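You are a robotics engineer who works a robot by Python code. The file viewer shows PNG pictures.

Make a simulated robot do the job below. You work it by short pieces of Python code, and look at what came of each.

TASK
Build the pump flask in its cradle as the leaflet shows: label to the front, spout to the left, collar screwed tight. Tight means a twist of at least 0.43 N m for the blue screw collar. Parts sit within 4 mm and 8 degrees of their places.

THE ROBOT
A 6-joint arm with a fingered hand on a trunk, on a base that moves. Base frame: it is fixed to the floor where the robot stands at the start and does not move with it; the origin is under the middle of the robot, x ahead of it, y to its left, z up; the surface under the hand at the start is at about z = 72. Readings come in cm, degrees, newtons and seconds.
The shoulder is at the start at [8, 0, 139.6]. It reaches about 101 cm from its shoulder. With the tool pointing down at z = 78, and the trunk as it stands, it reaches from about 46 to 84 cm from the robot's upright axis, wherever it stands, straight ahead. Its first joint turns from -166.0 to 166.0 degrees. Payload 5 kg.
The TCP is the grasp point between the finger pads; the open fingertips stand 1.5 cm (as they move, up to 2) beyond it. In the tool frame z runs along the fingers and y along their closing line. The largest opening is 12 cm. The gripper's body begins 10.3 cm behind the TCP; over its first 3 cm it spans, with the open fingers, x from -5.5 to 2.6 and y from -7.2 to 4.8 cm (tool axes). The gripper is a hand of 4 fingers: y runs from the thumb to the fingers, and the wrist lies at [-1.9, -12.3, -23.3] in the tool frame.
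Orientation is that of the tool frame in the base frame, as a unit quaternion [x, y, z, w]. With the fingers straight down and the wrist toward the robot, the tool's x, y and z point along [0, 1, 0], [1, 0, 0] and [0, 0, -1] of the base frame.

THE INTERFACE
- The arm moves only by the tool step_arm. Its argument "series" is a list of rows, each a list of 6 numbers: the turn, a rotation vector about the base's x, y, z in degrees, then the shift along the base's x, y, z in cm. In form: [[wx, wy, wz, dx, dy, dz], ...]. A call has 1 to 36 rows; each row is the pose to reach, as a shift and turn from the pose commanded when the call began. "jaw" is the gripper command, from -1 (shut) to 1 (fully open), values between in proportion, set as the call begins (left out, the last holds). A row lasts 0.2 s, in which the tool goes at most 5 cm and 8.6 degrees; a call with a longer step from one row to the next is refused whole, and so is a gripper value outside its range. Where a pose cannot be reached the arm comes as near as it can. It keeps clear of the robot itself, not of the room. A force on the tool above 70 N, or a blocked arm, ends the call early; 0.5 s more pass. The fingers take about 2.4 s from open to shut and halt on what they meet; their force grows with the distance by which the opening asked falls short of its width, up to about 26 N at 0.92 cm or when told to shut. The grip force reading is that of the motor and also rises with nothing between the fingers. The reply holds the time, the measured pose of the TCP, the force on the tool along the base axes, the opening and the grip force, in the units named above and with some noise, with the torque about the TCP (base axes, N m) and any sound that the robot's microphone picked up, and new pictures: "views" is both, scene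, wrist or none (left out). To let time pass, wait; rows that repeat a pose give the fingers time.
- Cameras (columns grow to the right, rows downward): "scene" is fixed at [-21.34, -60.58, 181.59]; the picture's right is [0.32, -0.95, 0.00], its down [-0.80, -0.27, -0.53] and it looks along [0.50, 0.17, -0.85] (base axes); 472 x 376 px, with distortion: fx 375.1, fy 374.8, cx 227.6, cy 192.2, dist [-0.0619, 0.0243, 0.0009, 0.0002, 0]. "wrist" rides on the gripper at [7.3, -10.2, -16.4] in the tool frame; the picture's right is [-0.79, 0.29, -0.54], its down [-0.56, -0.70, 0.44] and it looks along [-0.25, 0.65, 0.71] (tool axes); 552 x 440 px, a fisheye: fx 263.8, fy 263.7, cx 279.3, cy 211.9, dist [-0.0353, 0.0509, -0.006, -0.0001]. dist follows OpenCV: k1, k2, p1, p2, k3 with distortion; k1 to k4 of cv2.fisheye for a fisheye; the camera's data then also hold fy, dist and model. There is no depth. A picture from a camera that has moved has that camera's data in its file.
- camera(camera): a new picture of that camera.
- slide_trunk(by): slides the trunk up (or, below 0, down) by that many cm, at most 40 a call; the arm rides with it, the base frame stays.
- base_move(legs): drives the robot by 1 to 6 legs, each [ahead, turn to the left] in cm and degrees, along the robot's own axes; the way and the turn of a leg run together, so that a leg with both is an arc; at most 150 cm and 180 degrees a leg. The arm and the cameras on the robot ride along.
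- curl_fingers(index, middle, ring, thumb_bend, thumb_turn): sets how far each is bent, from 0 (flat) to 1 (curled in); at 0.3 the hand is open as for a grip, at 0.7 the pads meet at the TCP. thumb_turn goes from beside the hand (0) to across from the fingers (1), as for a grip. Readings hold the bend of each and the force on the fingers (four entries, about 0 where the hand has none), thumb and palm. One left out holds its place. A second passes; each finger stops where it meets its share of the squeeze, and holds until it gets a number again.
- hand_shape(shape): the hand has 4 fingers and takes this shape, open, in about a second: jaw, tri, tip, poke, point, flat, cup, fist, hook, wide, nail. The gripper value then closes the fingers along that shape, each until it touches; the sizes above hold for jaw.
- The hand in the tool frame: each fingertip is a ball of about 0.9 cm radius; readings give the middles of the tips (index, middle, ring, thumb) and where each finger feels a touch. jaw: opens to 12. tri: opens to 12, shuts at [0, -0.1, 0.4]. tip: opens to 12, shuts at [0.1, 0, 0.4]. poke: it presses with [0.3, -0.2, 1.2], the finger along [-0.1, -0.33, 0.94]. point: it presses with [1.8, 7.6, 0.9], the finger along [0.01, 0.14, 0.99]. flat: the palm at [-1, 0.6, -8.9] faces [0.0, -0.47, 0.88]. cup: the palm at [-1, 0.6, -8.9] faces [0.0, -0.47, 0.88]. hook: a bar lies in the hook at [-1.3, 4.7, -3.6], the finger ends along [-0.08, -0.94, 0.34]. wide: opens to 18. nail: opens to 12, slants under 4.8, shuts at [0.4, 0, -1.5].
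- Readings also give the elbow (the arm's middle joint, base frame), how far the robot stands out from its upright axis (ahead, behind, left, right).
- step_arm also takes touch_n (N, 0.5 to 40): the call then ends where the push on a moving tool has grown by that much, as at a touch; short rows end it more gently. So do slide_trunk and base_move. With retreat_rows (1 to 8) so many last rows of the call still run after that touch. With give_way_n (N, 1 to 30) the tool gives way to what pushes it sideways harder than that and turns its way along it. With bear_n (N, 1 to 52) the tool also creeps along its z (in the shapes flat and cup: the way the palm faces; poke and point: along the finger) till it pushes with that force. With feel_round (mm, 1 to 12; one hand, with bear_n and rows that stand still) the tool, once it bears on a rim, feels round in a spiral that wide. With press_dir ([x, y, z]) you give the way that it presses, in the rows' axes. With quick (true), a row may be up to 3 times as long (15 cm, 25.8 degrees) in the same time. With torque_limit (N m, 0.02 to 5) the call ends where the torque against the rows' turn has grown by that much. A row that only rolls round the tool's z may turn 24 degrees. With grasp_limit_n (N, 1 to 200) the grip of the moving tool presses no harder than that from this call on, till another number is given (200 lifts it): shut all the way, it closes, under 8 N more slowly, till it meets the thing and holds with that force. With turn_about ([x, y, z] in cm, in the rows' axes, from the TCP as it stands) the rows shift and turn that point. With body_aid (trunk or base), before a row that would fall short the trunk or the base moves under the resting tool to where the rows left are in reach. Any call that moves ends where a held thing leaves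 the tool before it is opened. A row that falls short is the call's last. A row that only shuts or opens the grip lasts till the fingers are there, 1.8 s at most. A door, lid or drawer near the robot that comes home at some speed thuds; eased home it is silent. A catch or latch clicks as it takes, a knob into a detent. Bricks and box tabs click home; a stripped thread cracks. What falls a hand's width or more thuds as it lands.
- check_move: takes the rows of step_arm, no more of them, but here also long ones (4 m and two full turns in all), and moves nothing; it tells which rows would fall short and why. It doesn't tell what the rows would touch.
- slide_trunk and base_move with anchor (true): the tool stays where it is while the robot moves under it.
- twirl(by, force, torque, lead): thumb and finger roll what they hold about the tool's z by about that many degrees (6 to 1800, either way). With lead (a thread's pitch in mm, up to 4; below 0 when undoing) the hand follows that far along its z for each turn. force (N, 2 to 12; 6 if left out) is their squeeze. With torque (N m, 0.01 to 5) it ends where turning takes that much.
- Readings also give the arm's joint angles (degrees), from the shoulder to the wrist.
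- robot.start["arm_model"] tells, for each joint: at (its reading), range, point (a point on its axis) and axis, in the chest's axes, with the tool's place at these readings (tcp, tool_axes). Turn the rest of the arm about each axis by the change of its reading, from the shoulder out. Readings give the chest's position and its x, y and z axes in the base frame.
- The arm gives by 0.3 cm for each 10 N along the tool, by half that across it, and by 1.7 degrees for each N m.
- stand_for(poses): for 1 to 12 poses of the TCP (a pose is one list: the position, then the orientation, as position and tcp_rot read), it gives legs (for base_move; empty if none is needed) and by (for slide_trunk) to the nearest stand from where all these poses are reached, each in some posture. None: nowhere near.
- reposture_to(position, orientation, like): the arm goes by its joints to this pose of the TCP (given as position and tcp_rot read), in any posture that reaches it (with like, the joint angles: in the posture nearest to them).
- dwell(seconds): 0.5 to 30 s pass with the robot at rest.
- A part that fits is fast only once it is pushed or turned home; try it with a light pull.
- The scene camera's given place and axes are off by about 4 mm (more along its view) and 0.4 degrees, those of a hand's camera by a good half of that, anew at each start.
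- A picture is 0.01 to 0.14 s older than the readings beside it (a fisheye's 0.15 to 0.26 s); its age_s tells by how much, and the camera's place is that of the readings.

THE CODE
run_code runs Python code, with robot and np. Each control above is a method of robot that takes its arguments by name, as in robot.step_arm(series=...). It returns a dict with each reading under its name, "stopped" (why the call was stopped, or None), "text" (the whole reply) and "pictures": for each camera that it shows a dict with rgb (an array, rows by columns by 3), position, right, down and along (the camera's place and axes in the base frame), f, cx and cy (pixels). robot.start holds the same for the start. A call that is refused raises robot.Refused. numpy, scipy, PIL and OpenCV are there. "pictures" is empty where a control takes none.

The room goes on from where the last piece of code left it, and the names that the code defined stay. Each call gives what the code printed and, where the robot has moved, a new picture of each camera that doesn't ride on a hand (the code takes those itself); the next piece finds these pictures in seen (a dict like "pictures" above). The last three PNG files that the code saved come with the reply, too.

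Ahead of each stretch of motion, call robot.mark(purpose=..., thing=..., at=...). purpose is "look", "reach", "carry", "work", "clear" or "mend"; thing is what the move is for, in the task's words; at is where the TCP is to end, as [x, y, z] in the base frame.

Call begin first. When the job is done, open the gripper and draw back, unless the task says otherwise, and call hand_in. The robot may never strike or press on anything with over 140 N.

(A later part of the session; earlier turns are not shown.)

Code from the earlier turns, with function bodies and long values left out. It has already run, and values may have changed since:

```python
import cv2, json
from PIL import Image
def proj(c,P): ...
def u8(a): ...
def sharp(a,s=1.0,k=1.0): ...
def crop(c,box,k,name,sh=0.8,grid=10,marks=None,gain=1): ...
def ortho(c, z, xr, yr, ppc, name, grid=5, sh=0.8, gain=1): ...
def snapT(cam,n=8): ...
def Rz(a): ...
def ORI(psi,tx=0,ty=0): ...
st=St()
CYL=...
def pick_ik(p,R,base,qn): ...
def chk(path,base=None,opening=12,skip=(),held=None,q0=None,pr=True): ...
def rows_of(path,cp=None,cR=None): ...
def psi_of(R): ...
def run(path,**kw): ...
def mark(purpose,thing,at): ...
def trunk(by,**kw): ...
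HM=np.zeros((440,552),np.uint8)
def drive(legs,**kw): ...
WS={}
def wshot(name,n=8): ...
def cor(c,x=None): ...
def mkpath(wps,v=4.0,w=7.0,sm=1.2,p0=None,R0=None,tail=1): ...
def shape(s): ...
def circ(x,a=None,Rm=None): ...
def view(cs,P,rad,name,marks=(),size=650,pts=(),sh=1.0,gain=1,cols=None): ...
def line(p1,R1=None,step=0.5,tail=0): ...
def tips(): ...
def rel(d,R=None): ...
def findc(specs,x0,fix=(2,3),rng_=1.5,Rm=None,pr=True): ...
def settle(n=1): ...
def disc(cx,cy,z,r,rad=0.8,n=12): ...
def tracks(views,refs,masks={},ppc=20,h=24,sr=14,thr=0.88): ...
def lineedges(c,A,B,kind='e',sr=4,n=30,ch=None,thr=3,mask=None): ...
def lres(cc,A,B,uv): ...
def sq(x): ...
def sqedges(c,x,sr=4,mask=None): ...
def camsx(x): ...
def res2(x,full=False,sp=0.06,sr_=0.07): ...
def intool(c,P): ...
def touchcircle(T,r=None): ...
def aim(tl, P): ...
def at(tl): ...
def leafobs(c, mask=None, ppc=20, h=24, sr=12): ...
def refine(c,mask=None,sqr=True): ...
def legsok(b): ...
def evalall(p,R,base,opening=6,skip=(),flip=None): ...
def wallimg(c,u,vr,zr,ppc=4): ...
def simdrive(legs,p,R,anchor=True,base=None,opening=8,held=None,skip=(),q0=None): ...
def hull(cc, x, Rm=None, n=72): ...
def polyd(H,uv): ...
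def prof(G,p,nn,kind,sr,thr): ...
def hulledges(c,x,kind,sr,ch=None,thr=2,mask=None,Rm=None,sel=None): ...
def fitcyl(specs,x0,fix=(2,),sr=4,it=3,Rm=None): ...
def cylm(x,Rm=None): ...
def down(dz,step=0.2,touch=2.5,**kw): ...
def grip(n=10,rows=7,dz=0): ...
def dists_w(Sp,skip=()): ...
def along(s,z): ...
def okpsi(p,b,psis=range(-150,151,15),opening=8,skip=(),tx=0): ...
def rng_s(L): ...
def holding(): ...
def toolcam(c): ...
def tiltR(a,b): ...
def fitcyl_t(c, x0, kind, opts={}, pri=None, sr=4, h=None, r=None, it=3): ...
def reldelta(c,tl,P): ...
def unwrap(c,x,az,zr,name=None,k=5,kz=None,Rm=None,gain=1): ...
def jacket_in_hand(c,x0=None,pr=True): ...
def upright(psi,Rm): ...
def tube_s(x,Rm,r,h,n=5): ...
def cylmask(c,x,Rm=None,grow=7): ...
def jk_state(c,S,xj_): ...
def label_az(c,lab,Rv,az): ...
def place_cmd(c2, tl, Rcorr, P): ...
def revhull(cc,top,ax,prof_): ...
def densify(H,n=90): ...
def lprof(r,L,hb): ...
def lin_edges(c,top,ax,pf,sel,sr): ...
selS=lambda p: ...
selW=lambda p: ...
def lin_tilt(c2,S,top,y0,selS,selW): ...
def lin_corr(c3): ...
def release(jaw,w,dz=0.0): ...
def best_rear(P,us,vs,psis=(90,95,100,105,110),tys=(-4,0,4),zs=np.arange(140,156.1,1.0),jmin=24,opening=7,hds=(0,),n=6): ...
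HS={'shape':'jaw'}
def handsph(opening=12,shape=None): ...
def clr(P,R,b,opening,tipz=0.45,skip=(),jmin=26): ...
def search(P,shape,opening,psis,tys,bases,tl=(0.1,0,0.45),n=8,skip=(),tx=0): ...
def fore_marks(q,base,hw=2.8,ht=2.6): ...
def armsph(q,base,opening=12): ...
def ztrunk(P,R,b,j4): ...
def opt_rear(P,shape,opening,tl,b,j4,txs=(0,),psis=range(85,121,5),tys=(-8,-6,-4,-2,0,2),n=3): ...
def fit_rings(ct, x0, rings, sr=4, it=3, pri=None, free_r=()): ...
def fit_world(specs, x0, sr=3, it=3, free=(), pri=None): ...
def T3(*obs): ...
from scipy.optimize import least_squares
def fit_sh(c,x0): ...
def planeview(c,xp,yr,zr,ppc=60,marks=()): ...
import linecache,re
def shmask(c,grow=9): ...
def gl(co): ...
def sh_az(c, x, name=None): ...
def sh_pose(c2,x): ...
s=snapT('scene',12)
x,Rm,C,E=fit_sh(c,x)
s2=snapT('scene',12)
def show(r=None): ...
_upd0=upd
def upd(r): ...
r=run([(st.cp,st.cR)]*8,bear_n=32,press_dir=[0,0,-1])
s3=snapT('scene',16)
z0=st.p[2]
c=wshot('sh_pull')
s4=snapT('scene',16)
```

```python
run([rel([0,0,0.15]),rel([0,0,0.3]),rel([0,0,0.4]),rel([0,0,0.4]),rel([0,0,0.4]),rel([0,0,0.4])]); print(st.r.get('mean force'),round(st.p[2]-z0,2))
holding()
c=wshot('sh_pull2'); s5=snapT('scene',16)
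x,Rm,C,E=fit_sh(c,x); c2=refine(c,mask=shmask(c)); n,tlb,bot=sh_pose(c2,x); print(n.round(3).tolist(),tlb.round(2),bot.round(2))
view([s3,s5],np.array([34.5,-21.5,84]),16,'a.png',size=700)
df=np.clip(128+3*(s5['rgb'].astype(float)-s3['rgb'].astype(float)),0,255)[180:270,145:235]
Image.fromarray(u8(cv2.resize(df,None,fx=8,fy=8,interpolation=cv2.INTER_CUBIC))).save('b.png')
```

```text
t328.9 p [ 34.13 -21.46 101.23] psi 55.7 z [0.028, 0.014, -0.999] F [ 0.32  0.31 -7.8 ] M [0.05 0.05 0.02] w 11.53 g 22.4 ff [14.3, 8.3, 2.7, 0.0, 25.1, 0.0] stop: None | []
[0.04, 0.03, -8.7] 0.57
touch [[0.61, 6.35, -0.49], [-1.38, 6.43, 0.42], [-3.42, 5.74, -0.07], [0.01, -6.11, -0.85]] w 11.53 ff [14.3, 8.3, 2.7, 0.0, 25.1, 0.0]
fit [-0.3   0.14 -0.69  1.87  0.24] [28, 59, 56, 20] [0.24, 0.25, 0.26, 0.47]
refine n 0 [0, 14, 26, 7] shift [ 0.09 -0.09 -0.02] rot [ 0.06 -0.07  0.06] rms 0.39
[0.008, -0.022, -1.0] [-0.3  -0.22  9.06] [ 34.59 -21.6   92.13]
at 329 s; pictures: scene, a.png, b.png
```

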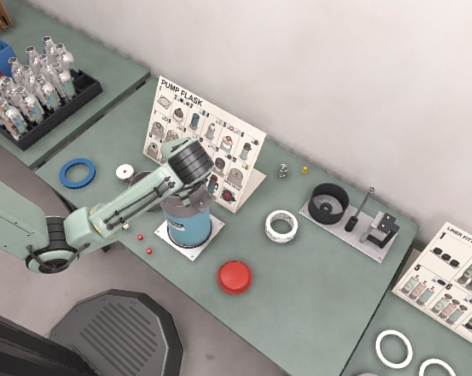

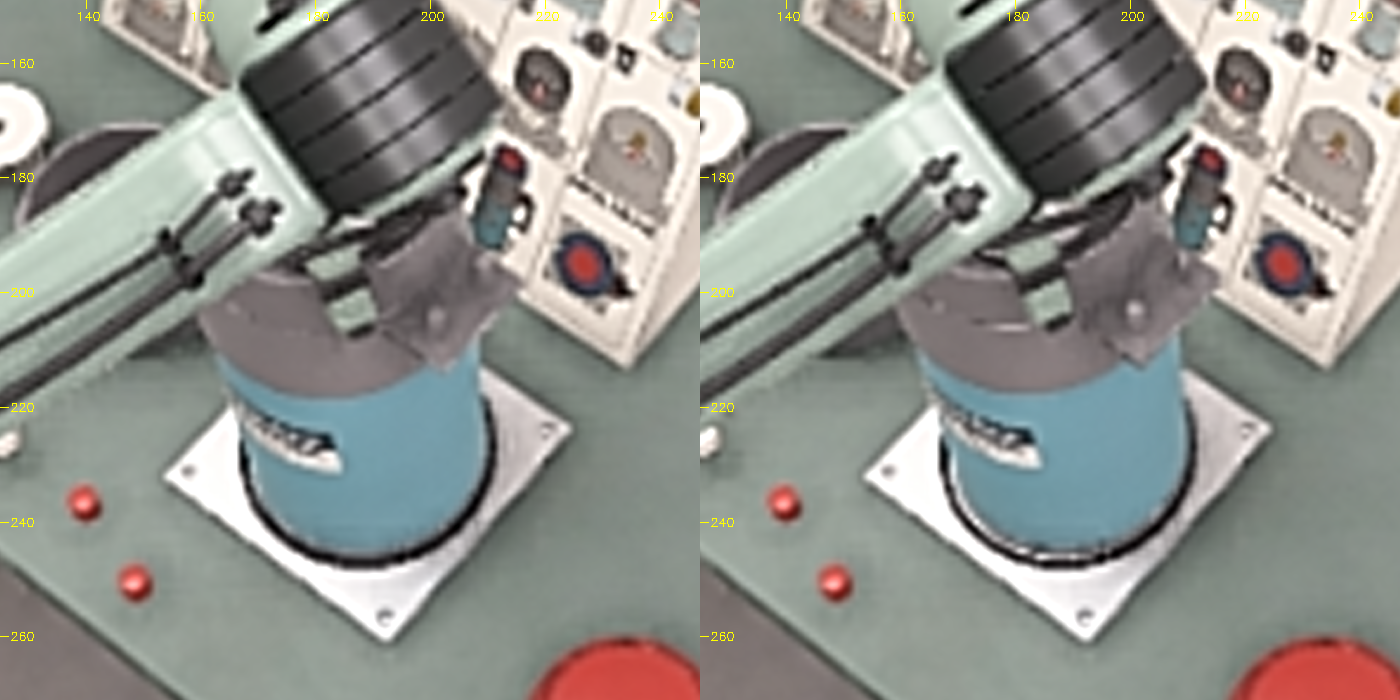

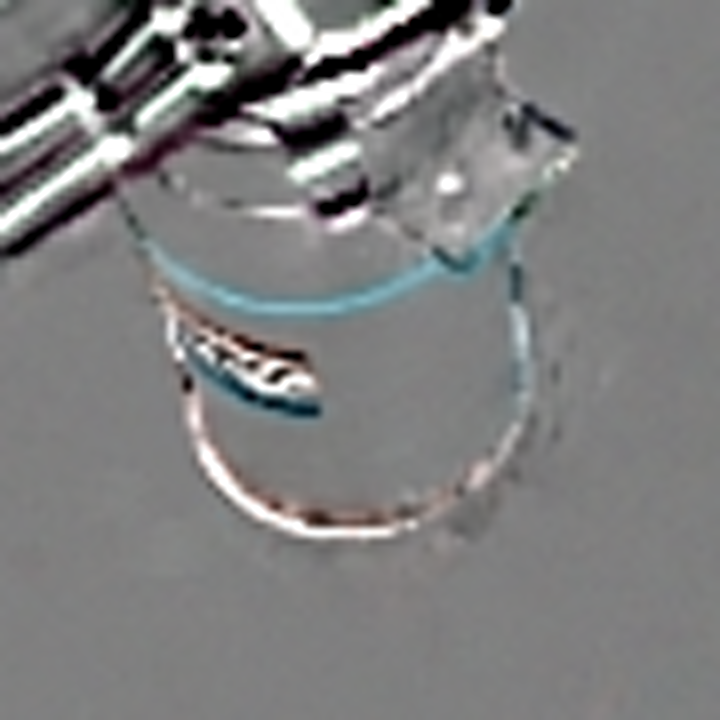

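```python
run([rel([0,0,-z]) for z in (0.15,0.3,0.45,0.6,0.75,0.85,0.85,0.85)]); print(st.r.get('mean force'),round(st.p[2]-z0,2))
mark('clear','shoulder part',st.cp+[0,0,6])
release(0.66,14.0,0.1); tips()
c=wshot('sh_done'); s6=snapT('scene',16)
x,Rm,C,E=fit_sh(c,x); c2=refine(c,mask=shmask(c)); n,tlb,bot=sh_pose(c2,x); print(n.round(3).tolist(),tlb.round(2),bot.round(2))
d=sh_az(c2,x)
o1=ortho(d,-4.75,(-6,6),(-12,-3),60,None,grid=1); o2=ortho(d,0,(-6,6),(1,10),60,None,grid=1)
Image.fromarray(np.hstack([o1,o2])).save('a.png')
view([s3,s6],np.array([34.5,-21.5,84]),16,'b.png',size=600)
```

```text
t330.6 p [ 34.14 -21.36 100.77] psi 55.7 z [0.031, 0.016, -0.999] F [-1.   -2.11  3.  ] M [ 0.09 -0.04  0.02] w 11.51 g 22.2 ff [14.5, 7.5, 2.8, 0.0, 26.2, 0.0] stop: None | []
[-1.55, -0.81, 2.74] 0.11
t333.2 p [ 34.09 -21.42 100.69] psi 55.7 z [0.029, 0.016, -0.999] F [-0.48 -0.47  0.4 ] M [ 0.01 -0.01  0.01] w 14.98 g 0.1 ff [0.0, 0.0, 0.0, 0.0, 0.1, 0.0] stop: None | []
tips tool [[0.84, 8.47, -0.61], [-1.49, 8.35, -0.55], [-3.52, 8.46, -0.85], [-0.01, -8.51, -0.67]]
tips world [[38.09, -13.89, 101.48], [39.95, -15.3, 101.45], [41.68, -16.36, 101.78], [29.22, -28.39, 101.03]]
fit [-0.46  0.05 -0.89  1.37  0.85] [29, 56, 55, 20] [0.25, 0.44, 0.25, 0.32]
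refine n 0 [0, 14, 26, 7] shift [ 0.13 -0.07  0.01] rot [ 0.02 -0.08  0.08] rms 0.42
[0.008, -0.005, -1.0] [-0.36 -0.22  8.85] [ 34.57 -21.59  91.73]
at 333 s; pictures: scene, a.png, b.png
```

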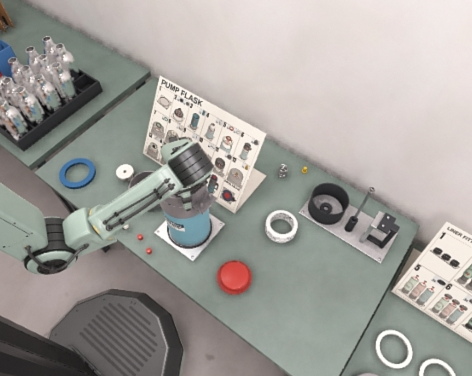

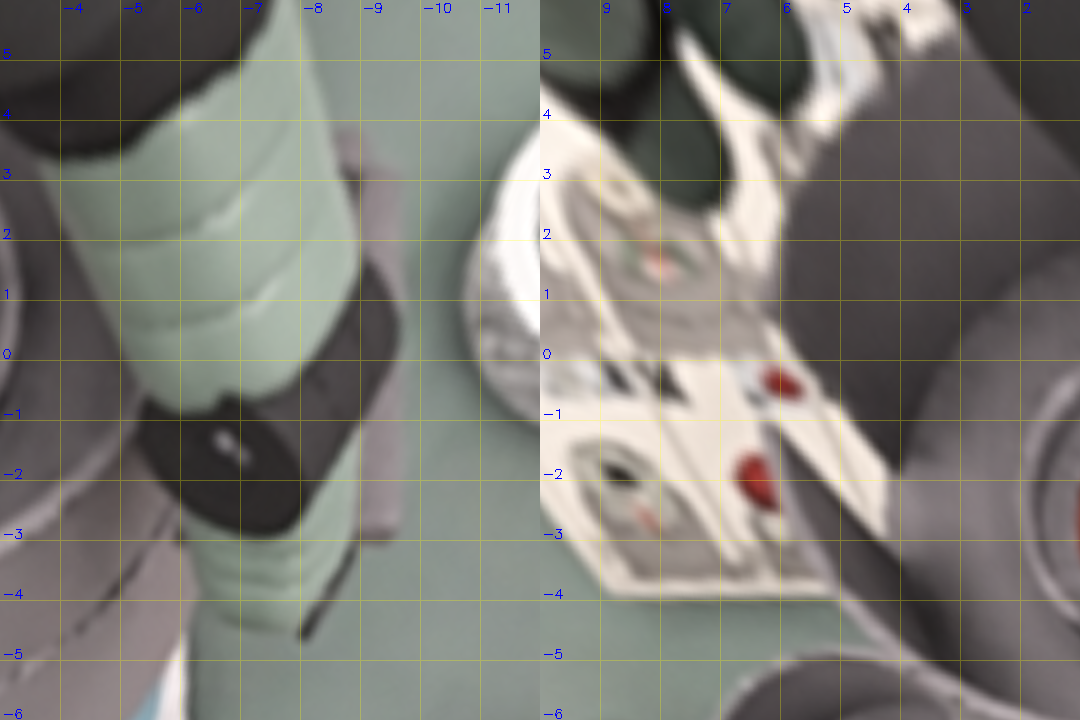

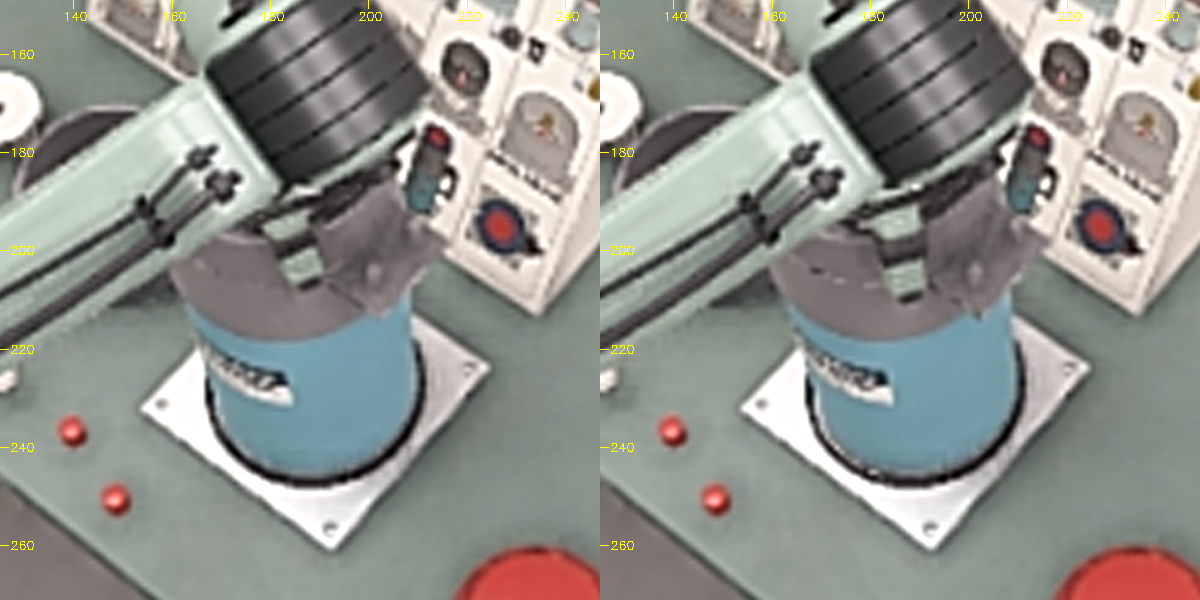

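```python
CYL.pop('shoulder'); CYL.pop('shbr'); CYL.pop('fneck'); CYL['flask']=[34.53,-21.56,6.9,101.5]; CYL['bracket']=[34.55,-30,3.4,98.9]
for n in ['pad_g','pad_c','pad_g2','pad_g3','pad_c3','pad_p','pad_set']:
    c=WS[n]; print(n,c['p'].round(2),round(psi_of(c['R'])),c['R'][:,2].round(3),c['base'])
G=np.array([73.95,-9.29,72.3]); L=[]
for n,c in WS.items():
    cc=cor(c); uv=proj(cc,G)
    if 10<uv[0]<540 and 10<uv[1]<430 and not HM[int(uv[1]),int(uv[0])]:
        px=c['rgb'][int(uv[1])-25:int(uv[1])+25,int(uv[0])-25:int(uv[0])+25].astype(float)
        if px.size: L.append((round(np.linalg.norm(cc['position']-G)),n,int(((px[...,1]-px[...,0])>45).sum())))
print([l for l in sorted(L) if l[2]>10])
view([toolcam(WS[n]) for n in ['pad_g3','pad_c3','pad_p','pad_done']],np.array([0,0,-2.]),8,'a.png')
```

```text
pad_g [ 76.45 -22.45  74.21] 85 [ 0.07  0.02 -1.  ] [  9.84 -41.02 -49.4  131.53]
pad_c [ 76.4  -22.56  73.7 ] 85 [ 0.07  0.02 -1.  ] [  9.84 -41.02 -49.4  131.53]
pad_g2 [ 76.2  -22.44  74.24] 82 [ 0.03 -0.05 -1.  ] [  9.86 -41.01 -49.4  131.52]
pad_g3 [ 76.1  -22.48  75.88] 82 [ 0.02  0.   -1.  ] [  9.85 -41.01 -49.4  131.53]
pad_c3 [ 76.38 -22.7   71.42] 83 [ 0.03  0.01 -1.  ] [  9.78 -41.04 -49.4  131.53]
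pad_p [ 34.66 -22.04  77.49] 15 [ 0.02 -0.02 -1.  ] [-13.58 -41.21   0.   145.93]
pad_set [ 34.56 -21.66  73.68] 15 [ 0.02 -0.02 -1.  ] [-13.6  -41.22   0.   145.93]
[(19, 'or_c', 23), (21, 'or_l', 88), (23, 'or_h', 164), (28, 'pad_c3', 488), (29, 'pad_g2', 523), (30, 'pad_c', 455), (30, 'pad_g', 465), (30, 'pad_l', 463), (31, 'pad_g3', 496), (36, 'pad_h', 322), (42, 'pad_h0', 268), (49, 'wr_c', 33), (51, 'wr_h', 44), (53, 'or_up', 61), (59, 'w0', 44)]
at 333 s; pictures: a.png
```

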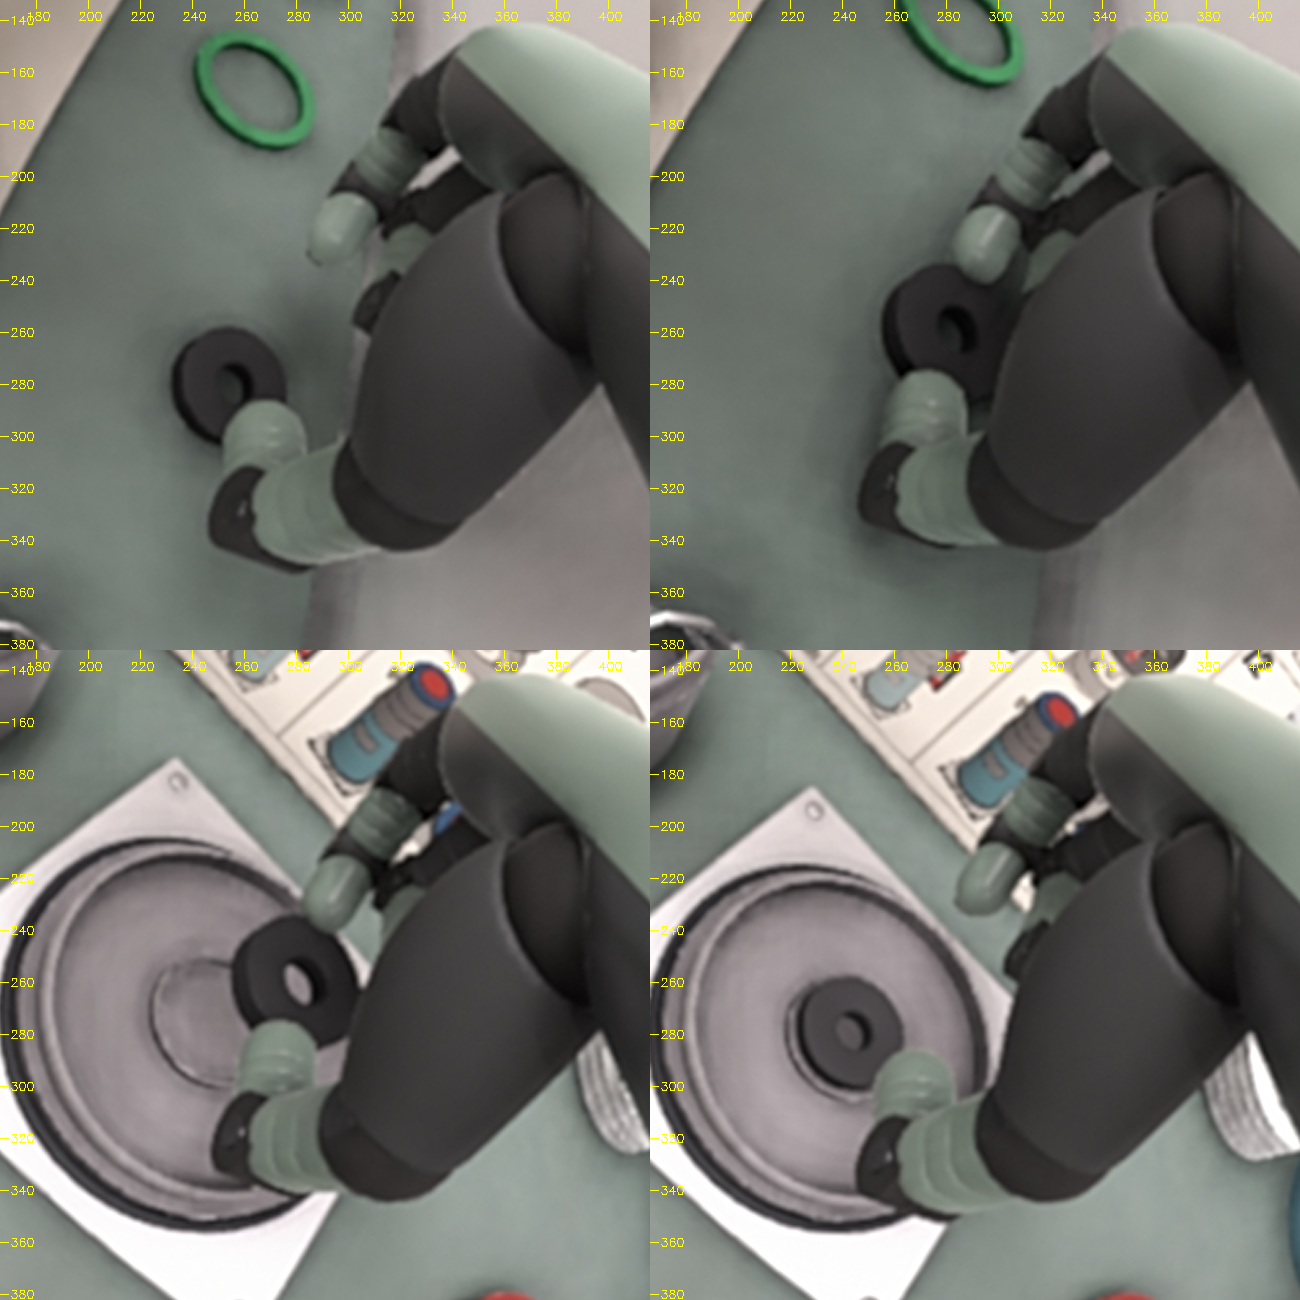

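```python
import time
HS['shape']='nail'
GR=np.array([73.95,-9.29]); t0=time.time(); res=[]
for b in [(16,-12.5,0),(18,-12.5,0),(16,-8,0),(18,-8,0),(18,-4,0),(18,-17,0)]:
  for psi in (90,100,110,-70,-80,-90):
    for tx in (0,6):
      for ty in (-8,-4,0,4,8):
        for sgn in (1,-1):
            R=ORI(psi,tx,ty); Pp=np.r_[GR+sgn*2.75*np.array([np.cos(np.radians(psi)),np.sin(np.radians(psi))]),72.0]
            p=Pp-R@np.array([0.3,0,-0.55]); bb=np.r_[b,min(156,ztrunk(p,R,np.array(b,float),24))]
            r=clr(p,R,bb,1.8,jmin=22)
            if r: res.append((round(r[0],2),r[1],b,round(bb[3],1),psi,tx,ty,sgn,r[2]))
  if time.time()-t0>100: break
res.sort(key=lambda r:-r[0])
for r in res[:12]: print(r)
print([r for r in res if r[5]==0 and r[6]==0][:4]); print([r for r in res if r[5]==0 and abs(r[6])<=4][:4]); print(time.time()-t0)
```

```text
(1.25, 'ribs', (18, -12.5, 0), np.float64(151.8), 110, 6, -8, 1, array([   4.,   31.,    0.,   24.,   34.,  -66., -135.]))
(1.25, 'ribs', (18, -17, 0), np.float64(151.9), 110, 6, -8, 1, array([  -1.,   31.,    0.,   24.,   36.,  -64., -131.]))
(1.23, 'leaflet', (18, -8, 0), np.float64(151.3), 110, 6, -8, 1, array([   9.,   31.,    0.,   24.,   33.,  -69., -138.]))
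(1.13, 'leaflet', (18, -4, 0), np.float64(150.5), 110, 6, -8, 1, array([  14.,   32.,    0.,   24.,   31.,  -72., -141.]))
(1.08, 'wall', (18, -17, 0), np.float64(150.5), 110, 6, -4, 1, array([  -1.,   32.,    0.,   24.,   33.,  -67., -126.]))
(1.07, 'wall', (18, -17, 0), np.float64(150.6), 100, 6, -4, -1, array([   5.,   32.,    0.,   24.,   34.,  -66., -124.]))
(1.0, 'wall', (16, -12.5, 0), np.float64(148.0), 100, 6, -4, -1, array([  10.,   35.,    0.,   24.,   32.,  -70., -126.]))
(0.99, 'wall', (16, -12.5, 0), np.float64(148.5), 110, 6, -4, 1, array([   3.,   34.,    0.,   24.,   31.,  -72., -129.]))
(0.95, 'wall', (18, -12.5, 0), np.float64(150.0), 100, 6, -4, -1, array([  10.,   33.,    0.,   24.,   33.,  -69., -127.]))
(0.94, 'ribs', (16, -12.5, 0), np.float64(149.2), 90, 6, 0, 1, array([   4.,   34.,    0.,   24.,   35.,  -65., -111.]))
(0.94, 'ribs', (18, -12.5, 0), np.float64(151.1), 90, 6, 0, 1, array([   4.,   31.,    0.,   24.,   35.,  -63., -113.]))
(0.94, 'ribs', (18, -12.5, 0), np.float64(150.4), 90, 6, 0, -1, array([  11.,   32.,    0.,   24.,   33.,  -67., -117.]))
[(0.51, 'leaflet', (18, -17, 0), np.float64(150.0), 90, 0, 0, 1, array([   2.,   31.,    0.,   24.,   42.,  -64., -114.])), (0.46, 'leaflet', (18, -12.5, 0), np.float64(149.7), 90, 0, 0, 1, array([   7.,   32.,    0.,   24.,   40.,  -67., -117.])), (0.44, 'leaflet', (18, -17, 0), np.float64(149.5), 90, 0, 0, -1, array([   8.,   32.,    0.,   24.,   40.,  -68., -118.])), (0.35, 'leaflet', (18, -8, 0), np.float64(149.0), 90, 0, 0, 1, array([  12.,   33.,    0.,   24.,   39.,  -70., -120.]))]
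[(0.62, 'leaflet', (18, -17, 0), np.float64(150.1), 100, 0, -4, 1, array([   2.,   31.,    0.,   24.,   41.,  -67., -124.])), (0.57, 'leaflet', (18, -12.5, 0), np.float64(149.7), 100, 0, -4, 1, array([   7.,   32.,    0.,   24.,   39.,  -70., -127.])), (0.51, 'leaflet', (18, -17, 0), np.float64(150.0), 90, 0, 0, 1, array([   2.,   31.,    0.,   24.,   42.,  -64., -114.])), (0.51, 'wall', (18, -17, 0), np.float64(148.7), 100, 0, -4, -1, array([   8.,   33.,    0.,   24.,   39.,  -71., -127.]))]
4.911888122558594
at 333 s; pictures: none, as the robot has not moved
```

```python
res=[]; t0=time.time()
for b in [(16,-22,0),(18,-22,0),(16,-28,0),(18,-28,0),(16,-34,0),(18,-34,0),(16,-40,0),(18,-40,0),(9.9,-41,-49),(12,-41,-25)]:
  for psi in (80,90,100,110):
    for tx in (-6,0,6):
      for ty in (-8,-4,0,4):
        for sgn in (1,-1):
            R=ORI(psi,tx,ty); Pp=np.r_[GR+sgn*2.75*np.array([np.cos(np.radians(psi)),np.sin(np.radians(psi))]),72.0]
            p=Pp-R@np.array([0.3,0,-0.55]); bb=np.r_[b,min(156,ztrunk(p,R,np.array(b,float),24))]
            r=clr(p,R,bb,1.8,jmin=22)
            if r: res.append((round(r[0],2),r[1],b,round(float(bb[3]),1),psi,tx,ty,sgn,r[2].tolist()))
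res.sort(key=lambda r:-r[0])
for r in res[:10]: print(r)
print()
for r in [r for r in res if r[5]==0 and abs(r[6])<=4][:6]: print(r)
print(time.time()-t0)
```

```text
(1.54, 'leaflet', (18, -34, 0), 149.3, 100, 6, -4, -1, [-14.0, 34.0, 0.0, 24.0, 37.0, -58.0, -108.0])
(1.46, 'wall', (18, -28, 0), 149.2, 110, 6, -4, 1, [-14.0, 34.0, 0.0, 24.0, 36.0, -63.0, -116.0])
(1.41, 'wall', (18, -28, 0), 150.4, 100, 6, -4, -1, [-7.0, 32.0, 0.0, 24.0, 37.0, -60.0, -114.0])
(1.35, 'leaflet', (18, -34, 0), 147.4, 110, 6, -4, 1, [-20.0, 36.0, 0.0, 24.0, 36.0, -61.0, -110.0])
(1.28, 'leaflet', (18, -40, 0), 147.6, 100, 6, -4, -1, [-20.0, 35.0, 0.0, 24.0, 37.0, -56.0, -102.0])
(1.27, 'wall', (18, -40, 0), 146.9, 110, 6, -8, -1, [-20.0, 36.0, 0.0, 24.0, 37.0, -59.0, -113.0])
(1.25, 'leaflet', (16, -22, 0), 148.8, 100, 6, -4, -1, [-0.0, 34.0, 0.0, 24.0, 35.0, -65.0, -118.0])
(1.25, 'ribs', (18, -22, 0), 151.6, 110, 6, -8, 1, [-7.0, 31.0, 0.0, 24.0, 37.0, -61.0, -126.0])
(1.25, 'wall', (18, -34, 0), 147.0, 100, 6, 0, 1, [-19.0, 36.0, 0.0, 24.0, 36.0, -60.0, -99.0])
(1.24, 'wall', (18, -22, 0), 150.2, 110, 6, -4, 1, [-7.0, 33.0, 0.0, 24.0, 35.0, -65.0, -122.0])

(0.8, 'wall', (18, -28, 0), 149.0, 100, 0, -4, -1, [-4.0, 33.0, 0.0, 24.0, 42.0, -64.0, -119.0])
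(0.79, 'leaflet', (18, -34, 0), 148.3, 100, 0, -4, -1, [-11.0, 33.0, 0.0, 24.0, 43.0, -61.0, -113.0])
(0.64, 'wall', (18, -22, 0), 149.2, 100, 0, -4, -1, [2.0, 32.0, 0.0, 24.0, 40.0, -68.0, -123.0])
(0.64, 'wall', (18, -34, 0), 146.2, 110, 0, -4, 1, [-17.0, 36.0, 0.0, 24.0, 42.0, -65.0, -114.0])
(0.62, 'leaflet', (18, -34, 0), 146.2, 100, 0, 0, 1, [-17.0, 36.0, 0.0, 24.0, 42.0, -62.0, -105.0])
(0.6, 'leaflet', (18, -22, 0), 150.0, 100, 0, -4, 1, [-4.0, 31.0, 0.0, 24.0, 42.0, -64.0, -120.0])
4.730900049209595
at 333 s; pictures: none, as the robot has not moved
```

```python
def endpose(legs,b=None):
    b=np.array(st.base[:3] if b is None else b,float)
    for d_,t_ in legs:
        n_=50
        for i in range(n_):
            h=np.radians(b[2]+t_/n_/2); b[0]+=d_/n_*np.cos(h); b[1]+=d_/n_*np.sin(h); b[2]+=t_/n_
    return b
def slegs(tu,tv,th=0,a0=5,a2=13):
    f=lambda y:endpose([[a0,y[0]],[y[1],0],[a2,th-st.base[2]-y[0]]])[:2]-[tu,tv]
    y=least_squares(f,[-30,20]).x; return [[a0,round(y[0],1)],[round(y[1],1),0],[a2,round(th-st.base[2]-y[0],1)]]
res=[]
for b in [(19,-28,0),(19,-32,0),(19,-36,0)]:
  for psi in (90,95,100,105):
    for tx in (2,4,6):
      for ty in (-6,-4,-2,0):
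        for sgn in (1,-1):
            R=ORI(psi,tx,ty); Pp=np.r_[GR+sgn*2.75*np.array([np.cos(np.radians(psi)),np.sin(np.radians(psi))]),72.0]
            p=Pp-R@np.array([0.3,0,-0.55]); bb=np.r_[b,min(156,ztrunk(p,R,np.array(b,float),25))]
            r=clr(p,R,bb,1.8,jmin=22)
            if r: res.append((round(r[0],2),r[1],b,round(float(bb[3]),1),psi,tx,ty,sgn,r[2].tolist()))
res.sort(key=lambda r:-r[0])
for t_ in (2,4,6):
    for r in [r for r in res if r[5]==t_][:3]: print(r)
legs=slegs(19,-32); print(legs,endpose(legs))
for zt in (151.5,):
  for loc,ps in (((53,18,107),55),((54,12,107),55),((50,5,107),55)):
    b=np.r_[st.base[:3],zt]; p=np.r_[b[:2],0]+Rz(b[2])@np.array(loc); q=pick_ik(p,ORI(ps),b,st.q); print(loc,p.round(1),q)
    simdrive(legs,p,ORI(ps),anchor=False,base=b,opening=2,q0=q)
```

```text
(1.13, 'wall', (19, -32, 0), 149.9, 100, 2, -4, -1, [-10.0, 32.0, 0.0, 25.0, 41.0, -60.0, -114.0])
(1.12, 'leaflet', (19, -28, 0), 150.7, 95, 2, -2, -1, [-5.0, 31.0, 0.0, 25.0, 41.0, -61.0, -113.0])
(1.1, 'leaflet', (19, -28, 0), 149.8, 105, 2, -4, 1, [-12.0, 32.0, 0.0, 25.0, 41.0, -62.0, -116.0])
(1.39, 'ribs', (19, -28, 0), 151.1, 95, 4, -2, -1, [-6.0, 31.0, 0.0, 25.0, 39.0, -60.0, -111.0])
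(1.35, 'leaflet', (19, -32, 0), 150.6, 95, 4, -2, -1, [-11.0, 31.0, 0.0, 25.0, 40.0, -58.0, -107.0])
(1.34, 'leaflet', (19, -28, 0), 150.1, 100, 4, -2, 1, [-13.0, 32.0, 0.0, 25.0, 39.0, -60.0, -109.0])
(1.58, 'leaflet', (19, -36, 0), 149.7, 100, 6, -4, -1, [-16.0, 33.0, 0.0, 25.0, 37.0, -57.0, -106.0])
(1.56, 'wall', (19, -32, 0), 150.6, 100, 6, -4, -1, [-12.0, 32.0, 0.0, 25.0, 37.0, -58.0, -110.0])
(1.55, 'leaflet', (19, -28, 0), 150.6, 105, 6, -4, 1, [-14.0, 32.0, 0.0, 25.0, 37.0, -60.0, -113.0])
[[5, np.float64(-41.3)], [np.float64(20.1), 0], [13, np.float64(41.1)]] [ 19.03 -32.03  -0.  ]
(53, 18, 107) [ 40.3   5.5 107. ] [ -9.8   10.32   0.   118.22  25.55 -99.5  -34.1 ]
end [ 19.  -32.   -0.  151.5] tcp [ 72. -14. 107.] psi 55 bad 0 col 6.8 legs 10.1 mj 0 q [-10.  10.   0. 118.  26. -99. -34.] [(('hand', 'wall'), 3.8), (('arm', 'flask'), 4.9), (('hand', 'flask'), 6.6), (('arm', 'bracket'), 7.3)]
(54, 12, 107) [ 41.3  -0.5 107. ] [  -1.17   10.85    0.    117.5    29.75 -102.46  -40.29]
end [ 19.  -32.   -0.  151.5] tcp [ 73. -20. 107.] psi 55 bad 0 col 6.8 legs 10.1 mj 0 q [  -1.   11.    0.  117.   30. -102.  -40.] [(('hand', 'wall'), 2.8), (('arm', 'flask'), 5.3), (('hand', 'flask'), 6.2), (('arm', 'bracket'), 7.4)]
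(50, 5, 107) [ 37.4  -7.5 107. ] [   9.6     6.5     0.    123.34   34.83 -108.19  -46.78]
end [ 19.  -32.   -0.  151.5] tcp [ 69. -27. 107.] psi 55 bad 0 col 6.5 legs 10.1 mj 0 q [  10.    7.    0.  123.   35. -108.  -47.] [(('arm', 'flask'), 4.6), (('hand', 'flask'), 5.9), (('arm', 'bracket'), 6.6), (('hand', 'wall'), 6.8)]
at 333 s; pictures: none, as the robot has not moved
```

```python
HS['shape']='wide'
pt=np.r_[st.base[:2],0]+Rz(st.base[2])@np.array([51,15,107])
path=mkpath([(st.cp+[0,0,3.2],ORI(52,-2),1.5),(np.array([35.5,-15,106]),ORI(50,-1),3),(pt,ORI(55),3.5)],sm=1.0,tail=0)
e=chk(path,opening=15); print(e['Q'][:,5].min()); assert not e['bad']
run(path)
mark('reach','green O-ring',[74.3,-12,71.6])
shape('nail'); HS['shape']='nail'
c=wshot('gr_0'); s7=snapT('scene',16)
legs=[[float(a),float(b)] for a,b in slegs(19,-32)]; simdrive(legs,st.p,st.R,anchor=False,opening=12)
view([s7],np.array([34.5,-21.5,92]),18,'a.png',size=800)
```

```text
rows 13 bad [] col 6.3 maxdq 5.4 qend [  -6.    7.    0.  122.   28. -102.  -36.] 
   [(('hand', 'flask'), (1.1, 0)), (('hand', 'bracket'), (3.3, 0)), (('arm', 'flask'), (15.6, 0)), (('hand', 'leaflet'), (17.6, 12)), (('arm', 'bracket'), (19.9, 0))]
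-112.55850495215596
t336.1 p [ 38.44   2.75 105.68] psi 54.5 z [-0.01, -0.0, -1.0] F [-0.35 -0.53 -0.2 ] M [-0.02 -0.02 -0.04] w 14.95 g 0.1 ff [0.1, 0.1, 0.0, 0.1, 0.0, 0.0] stop: None | []
t337.0 p [ 38.35   2.69 105.69] psi 54.5 z [-0.014, 0.004, -1.0] F [-0.16  0.16  0.3 ] M [0.   0.03 0.01] w 11.81 g 0.0 ff [0.0, 0.1, 0.0, 0.0, 0.1, 0.1] stop: None | []
[[0.05, 6.8, 0.26], [-1.19, -0.42, -5.3], [-3.34, -0.94, -5.88], [0.14, -7.06, 0.21]] [0.3, 0.92, 0.92, 0.21, 0.97]
end [ 19.  -32.   -0.  151.4] tcp [ 70.  -16.9 105.7] psi 54 bad 0 col 6.5 legs 10.1 mj 0 q [  -6.    7.    0.  121.   27. -100.  -37.] [(('hand', 'flask'), 2.9), (('arm', 'flask'), 4.3), (('hand', 'bracket'), 5.5), (('hand', 'wall'), 5.7)]
at 337 s; pictures: scene, a.png
```

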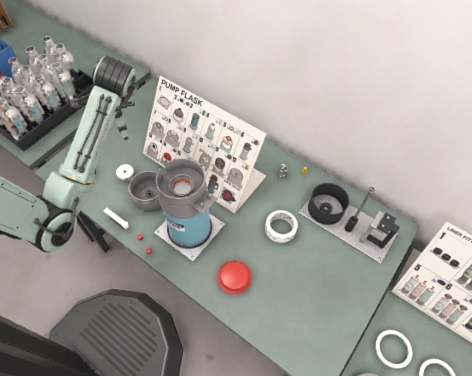

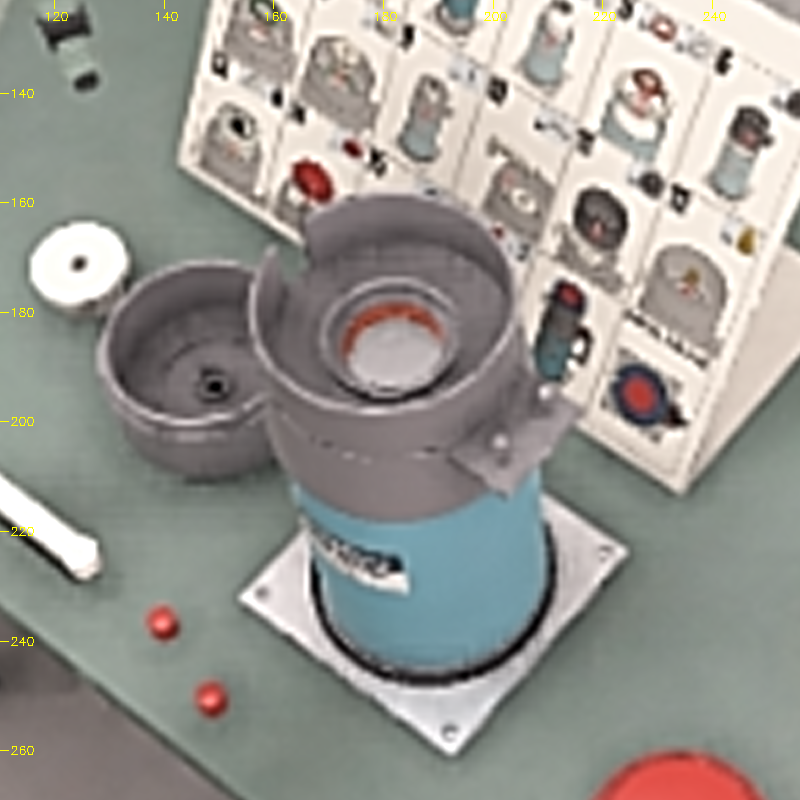

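```python
def sync(): st.cp=st.p.copy(); st.cR=st.R.copy()
sync()
r=drive(legs); print(r['text'][-300:])
c=wshot('gr_1')
Image.fromarray(u8(cv2.resize(sharp(c['rgb'],1,0.8),None,fx=2.2,fy=2.2,interpolation=cv2.INTER_CUBIC))).save('a.png')
```

```text
t343.2 p [ 70.05 -16.49 105.97] psi 55.0 z [-0.009, 0.005, -1.0] F [-0.22 -0.28 -0.3 ] M [-0.01 -0.06  0.05] w 11.76 g 0.0 ff [0.0, 0.0, 0.1, 0.1, 0.1, 0.0] stop: None | []
base [ 18.96 -31.89  -0.1  151.38]
]
elbow: [24.37, -40.39, 111.18]
trunk travel left (down, up): [-79.3, 4.7]
robot x, y, heading: [8.41, -36.23, -18.1]
stands out: [58.0, 29.6, 33.8, 33.8]
chest position: [8.18, -36.19, 151.38]
chest axes: [[0.9512, -0.3087, 0.0007], [0.3087, 0.9512, 0.0002], [-0.0007, 0.0001, 1.0]]
stops so far: 1
at 343 s; pictures: scene, a.png
```

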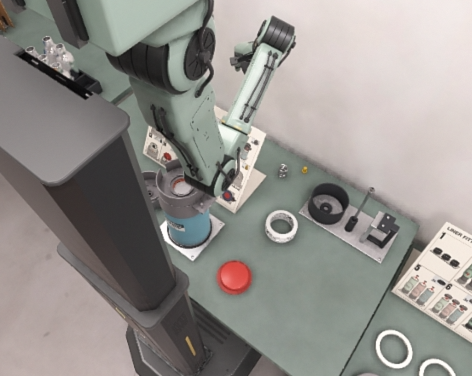

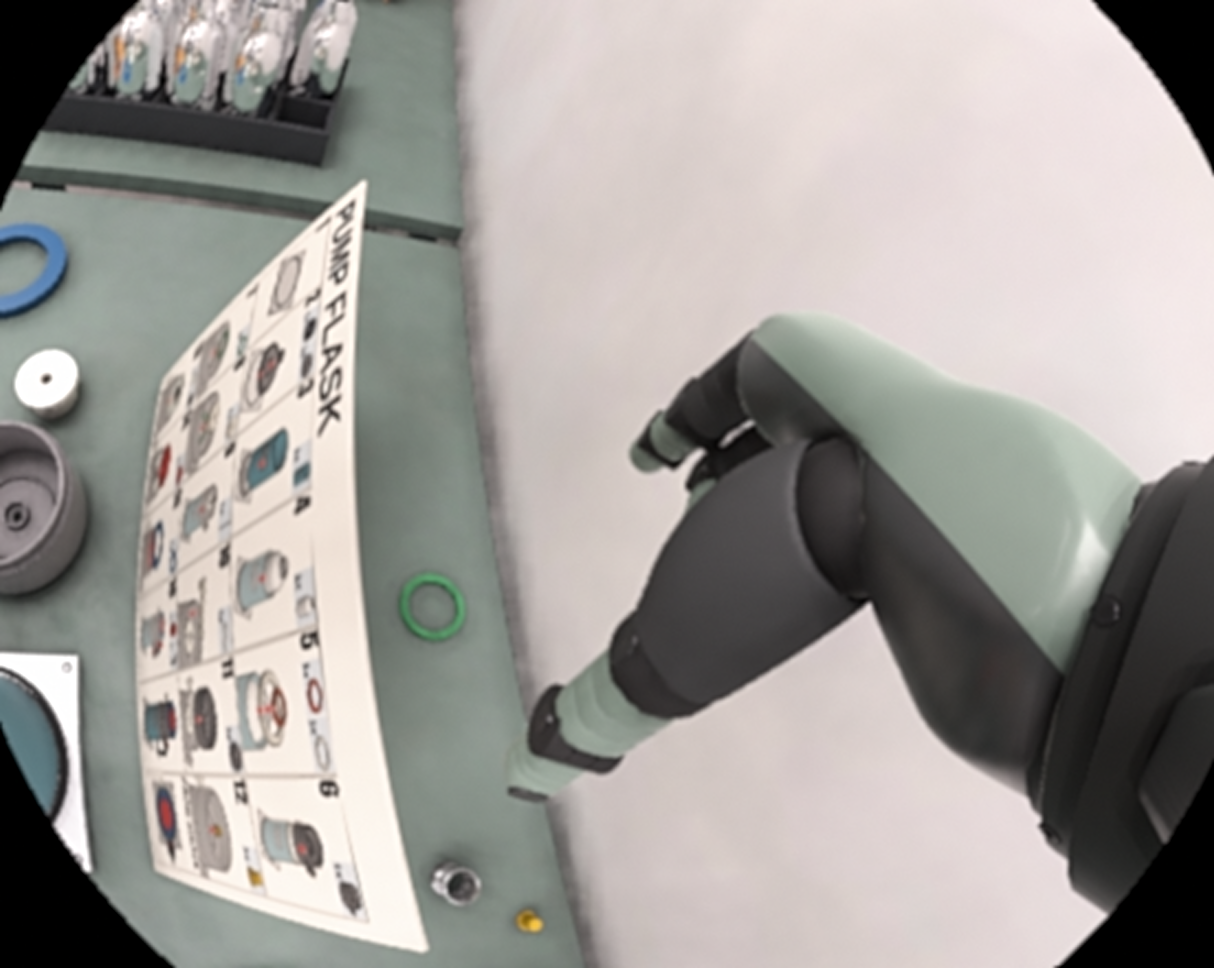

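```python
c=WS['gr_1']; GRN=[-0.6,1,-0.4]
xg,Eg=findc([(c,'e-',(0,360),dict(ch=GRN))],[73.95,-9.29,72.25,3.1])
tl_=np.linspace(0,1,40)[:,None]
mk=[np.array([62.7,-29.9,98.7])*(1-tl_)+tl_*np.array([62.7,12.4,98.7]),np.array([82.3,-50,72])*(1-tl_)+tl_*np.array([82.3,30,72]),circ(xg)]
crop(cor(c),(120,60,320,440),3,'a.png',marks=mk,grid=20)
b=st.base
res=[]
for psi in (93,96,99,102):
  for tx in (4,5,6):
    for ty in (-5,-4,-3,-2,-1):
            R=ORI(psi,tx,ty); Pp=np.r_[xg[:2]-2.75*np.array([np.cos(np.radians(psi)),np.sin(np.radians(psi))]),72.0]
            p=Pp-R@np.array([0.3,0,-0.55]); bb=np.r_[b[:3],min(156,ztrunk(p,R,b,25))]
            r=clr(p,R,bb,1.8,jmin=22)
            if r: res.append((round(r[0],2),r[1],round(float(bb[3]),1),psi,tx,ty,p.round(2),r[2].tolist()))
res.sort(key=lambda r:-r[0])
for t_ in (4,5,6):
    for r in [r for r in res if r[4]==t_][:2]: print(r)
```

```text
circle [73.744, -9.31, 72.25, 3.1] [(90, 0.12)]
(1.43, 'leaflet', 150.4, 102, 4, -5, array([ 74.66, -11.96,  71.48]), [-11.0, 31.0, 0.0, 25.0, 39.0, -59.0, -115.0])
(1.38, 'wall', 150.3, 99, 4, -3, array([ 74.5 , -12.01,  71.47]), [-11.0, 32.0, 0.0, 25.0, 39.0, -59.0, -111.0])
(1.55, 'leaflet', 150.5, 102, 5, -5, array([ 74.66, -11.97,  71.48]), [-11.0, 31.0, 0.0, 25.0, 38.0, -59.0, -114.0])
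(1.48, 'wall', 150.4, 99, 5, -3, array([ 74.51, -12.02,  71.47]), [-11.0, 32.0, 0.0, 25.0, 38.0, -59.0, -110.0])
(1.66, 'leaflet', 150.7, 102, 6, -5, array([ 74.67, -11.98,  71.48]), [-12.0, 31.0, 0.0, 25.0, 37.0, -58.0, -113.0])
(1.58, 'wall', 150.6, 99, 6, -3, array([ 74.51, -12.03,  71.47]), [-12.0, 32.0, 0.0, 25.0, 37.0, -58.0, -109.0])
at 343 s; pictures: a.png
```

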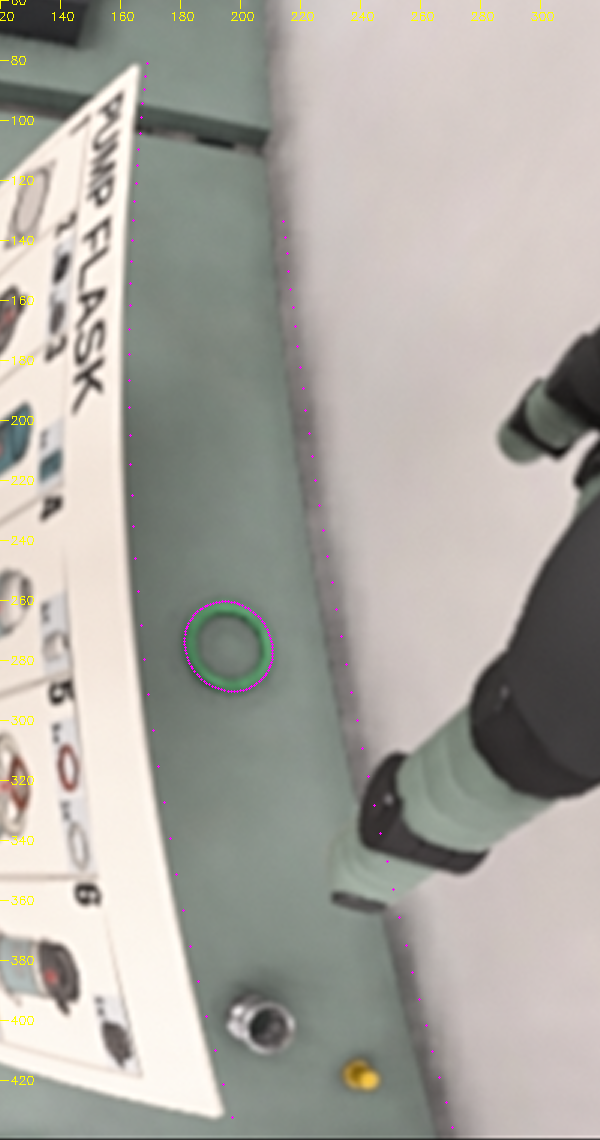

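```python
GR=np.array([73.8,-9.3])
for psi,tx,ty in ((100,4,-2),(105,4,-4),(105,4,-3),(102,4,-3),(108,4,-5),(105,5,-4)):
    R=ORI(psi,tx,ty); Pp=np.r_[GR+2.75*np.array([np.cos(np.radians(psi)),np.sin(np.radians(psi))]),72.0]
    p=Pp-R@np.array([0.3,0,-0.55]); bb=np.r_[st.base[:3],min(156,ztrunk(p,R,st.base,25))]
    print(psi,tx,ty,p.round(2),bb[3].round(1),clr(p,R,bb,1.8,jmin=22))
Rg=ORI(103,4,-3.5)
b2=np.r_[st.base[:3],149.6]
path=mkpath([(np.array([72.5,-12,100]),ORI(80,1,-1),3),(np.array([73.6,-9.5,92]),ORI(100,3,-2),3),(np.array([73.9,-9,77.5]),Rg,2.5)],p0=st.cp-[0,0,1.8],w=7,tail=3)
e=chk(path,base=b2,opening=2); e=chk(path[:8],base=b2,opening=12)
```

```text
100 4 -2 [73.64 -6.57 71.46] 149.2 (1.156493440447201, 'leaflet', array([ -17.,   33.,    0.,   25.,   39.,  -58., -105.]))
105 4 -4 [73.42 -6.59 71.47] 149.4 (1.152523063136304, 'leaflet', array([ -17.,   33.,    0.,   25.,   39.,  -59., -111.]))
105 4 -3 [73.42 -6.59 71.47] 149.0 (1.2443692972567038, 'leaflet', array([ -17.,   33.,    0.,   25.,   39.,  -60., -110.]))
102 4 -3 [73.56 -6.58 71.47] 149.4 (1.1403822720922074, 'leaflet', array([ -17.,   33.,    0.,   25.,   39.,  -58., -108.]))
108 4 -5 [73.29 -6.61 71.48] 149.3 (1.1603832756941073, 'leaflet', array([ -17.,   33.,    0.,   25.,   39.,  -60., -114.]))
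105 5 -4 [73.43 -6.6  71.47] 149.5 (1.2678182791028834, 'leaflet', array([ -18.,   33.,    0.,   25.,   38.,  -59., -110.]))
rows 19 bad [] col 6.6 maxdq 7.3 qend [-14.  23.   0.  53.  34. -75. -99.] 
   [(('arm', 'wall'), (1.5, 9)), (('hand', 'wall'), (2.0, 18)), (('arm', 'leaflet'), (2.4, 15)), (('arm', 'flask'), (2.6, 0)), (('hand', 'leaflet'), (2.6, 12))]
rows 8 bad [] col 6.6 maxdq 7.3 qend [-13.  18.   0.  87.  34. -97. -77.] 
   [(('arm', 'wall'), (2.3, 7)), (('arm', 'flask'), (2.6, 0)), (('hand', 'wall'), (2.8, 7)), (('arm', 'bracket'), (4.8, 0)), (('hand', 'leaflet'), (4.9, 1))]
at 343 s; pictures: none, as the robot has not moved
```

```python
Rg=ORI(105,4.5,-3.5)
path=mkpath([(np.array([72.0,-12,101]),ORI(78,1,-1),3),(np.array([73.0,-8.5,93]),ORI(100,3,-2),3),(np.array([73.4,-6.9,79.2]),Rg,2.5)],w=7,tail=1)
e=chk(path,opening=2); assert not e['bad'] and e['worst'][0][1][0]>1.4
print(robot.check_move(series=rows_of(path))['text'][:60])
run(path,jaw=-0.68)
trunk(-2.2); settle(); show(); tips()
c=wshot('gr_h'); s=snapT('scene',16)
xg,Eg=findc([(c,'e-',(0,360),dict(ch=GRN,mask=HM))],[73.8,-9.3,72.25,3.1])
view([c,s],at([0,0,-1]),11,'a.png',size=700)
```

```text
rows 17 bad [] col 6.6 maxdq 7.0 qend [-17.  24.   0.  52.  34. -74. -99.] 
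   [(('arm', 'wall'), (1.9, 16)), (('hand', 'wall'), (2.3, 16)), (('hand', 'leaflet'), (2.4, 12)), (('hand', 'ribs'), (2.7, 16)), (('arm', 'leaflet'), (4.3, 16))]
every row is in reach
fingertips at the last pose, as now be
t346.7 p [73.4  -7.04 79.12] psi 105.0 z [0.079, -0.064, -0.995] F [ 0.03 -0.73  0.4 ] M [-0.01  0.02 -0.01] w 2.08 g 0.1 ff [0.0, 0.0, 0.0, 0.1, 0.1, 0.0] stop: None | []
t347.6 p [73.45 -7.17 76.88] psi 105.0 z [0.079, -0.064, -0.995] F [-0.22  0.03 -0.5 ] M [-0.03  0.01 -0.04] w 2.08 g 0.0 ff [0.1, 0.0, 0.0, 0.0, 0.1, 0.0] stop: None | []
[ 18.95 -32.07  -0.1  149.27]
t348.1 p [73.47 -7.17 76.86] psi 105.0 z [0.079, -0.064, -0.995] F [-0.03 -0.22  0.1 ] M [ 0.    0.03 -0.03] w 2.08 g 0.0 ff [0.1, 0.0, 0.0, 0.1, 0.0, 0.0] stop: None | []
tips tool [[0.39, 1.95, -1.51], [-1.21, -0.4, -5.62], [-3.17, -0.83, -6.49], [0.33, -1.98, -1.58]]
tips world [[72.4, -5.17, 78.15], [74.21, -6.75, 82.53], [76.14, -6.59, 83.55], [73.46, -8.93, 78.55]]
circle [73.841, -9.373, 72.25, 3.1] [(58, 0.13)]
at 348 s; pictures: scene, a.png
```

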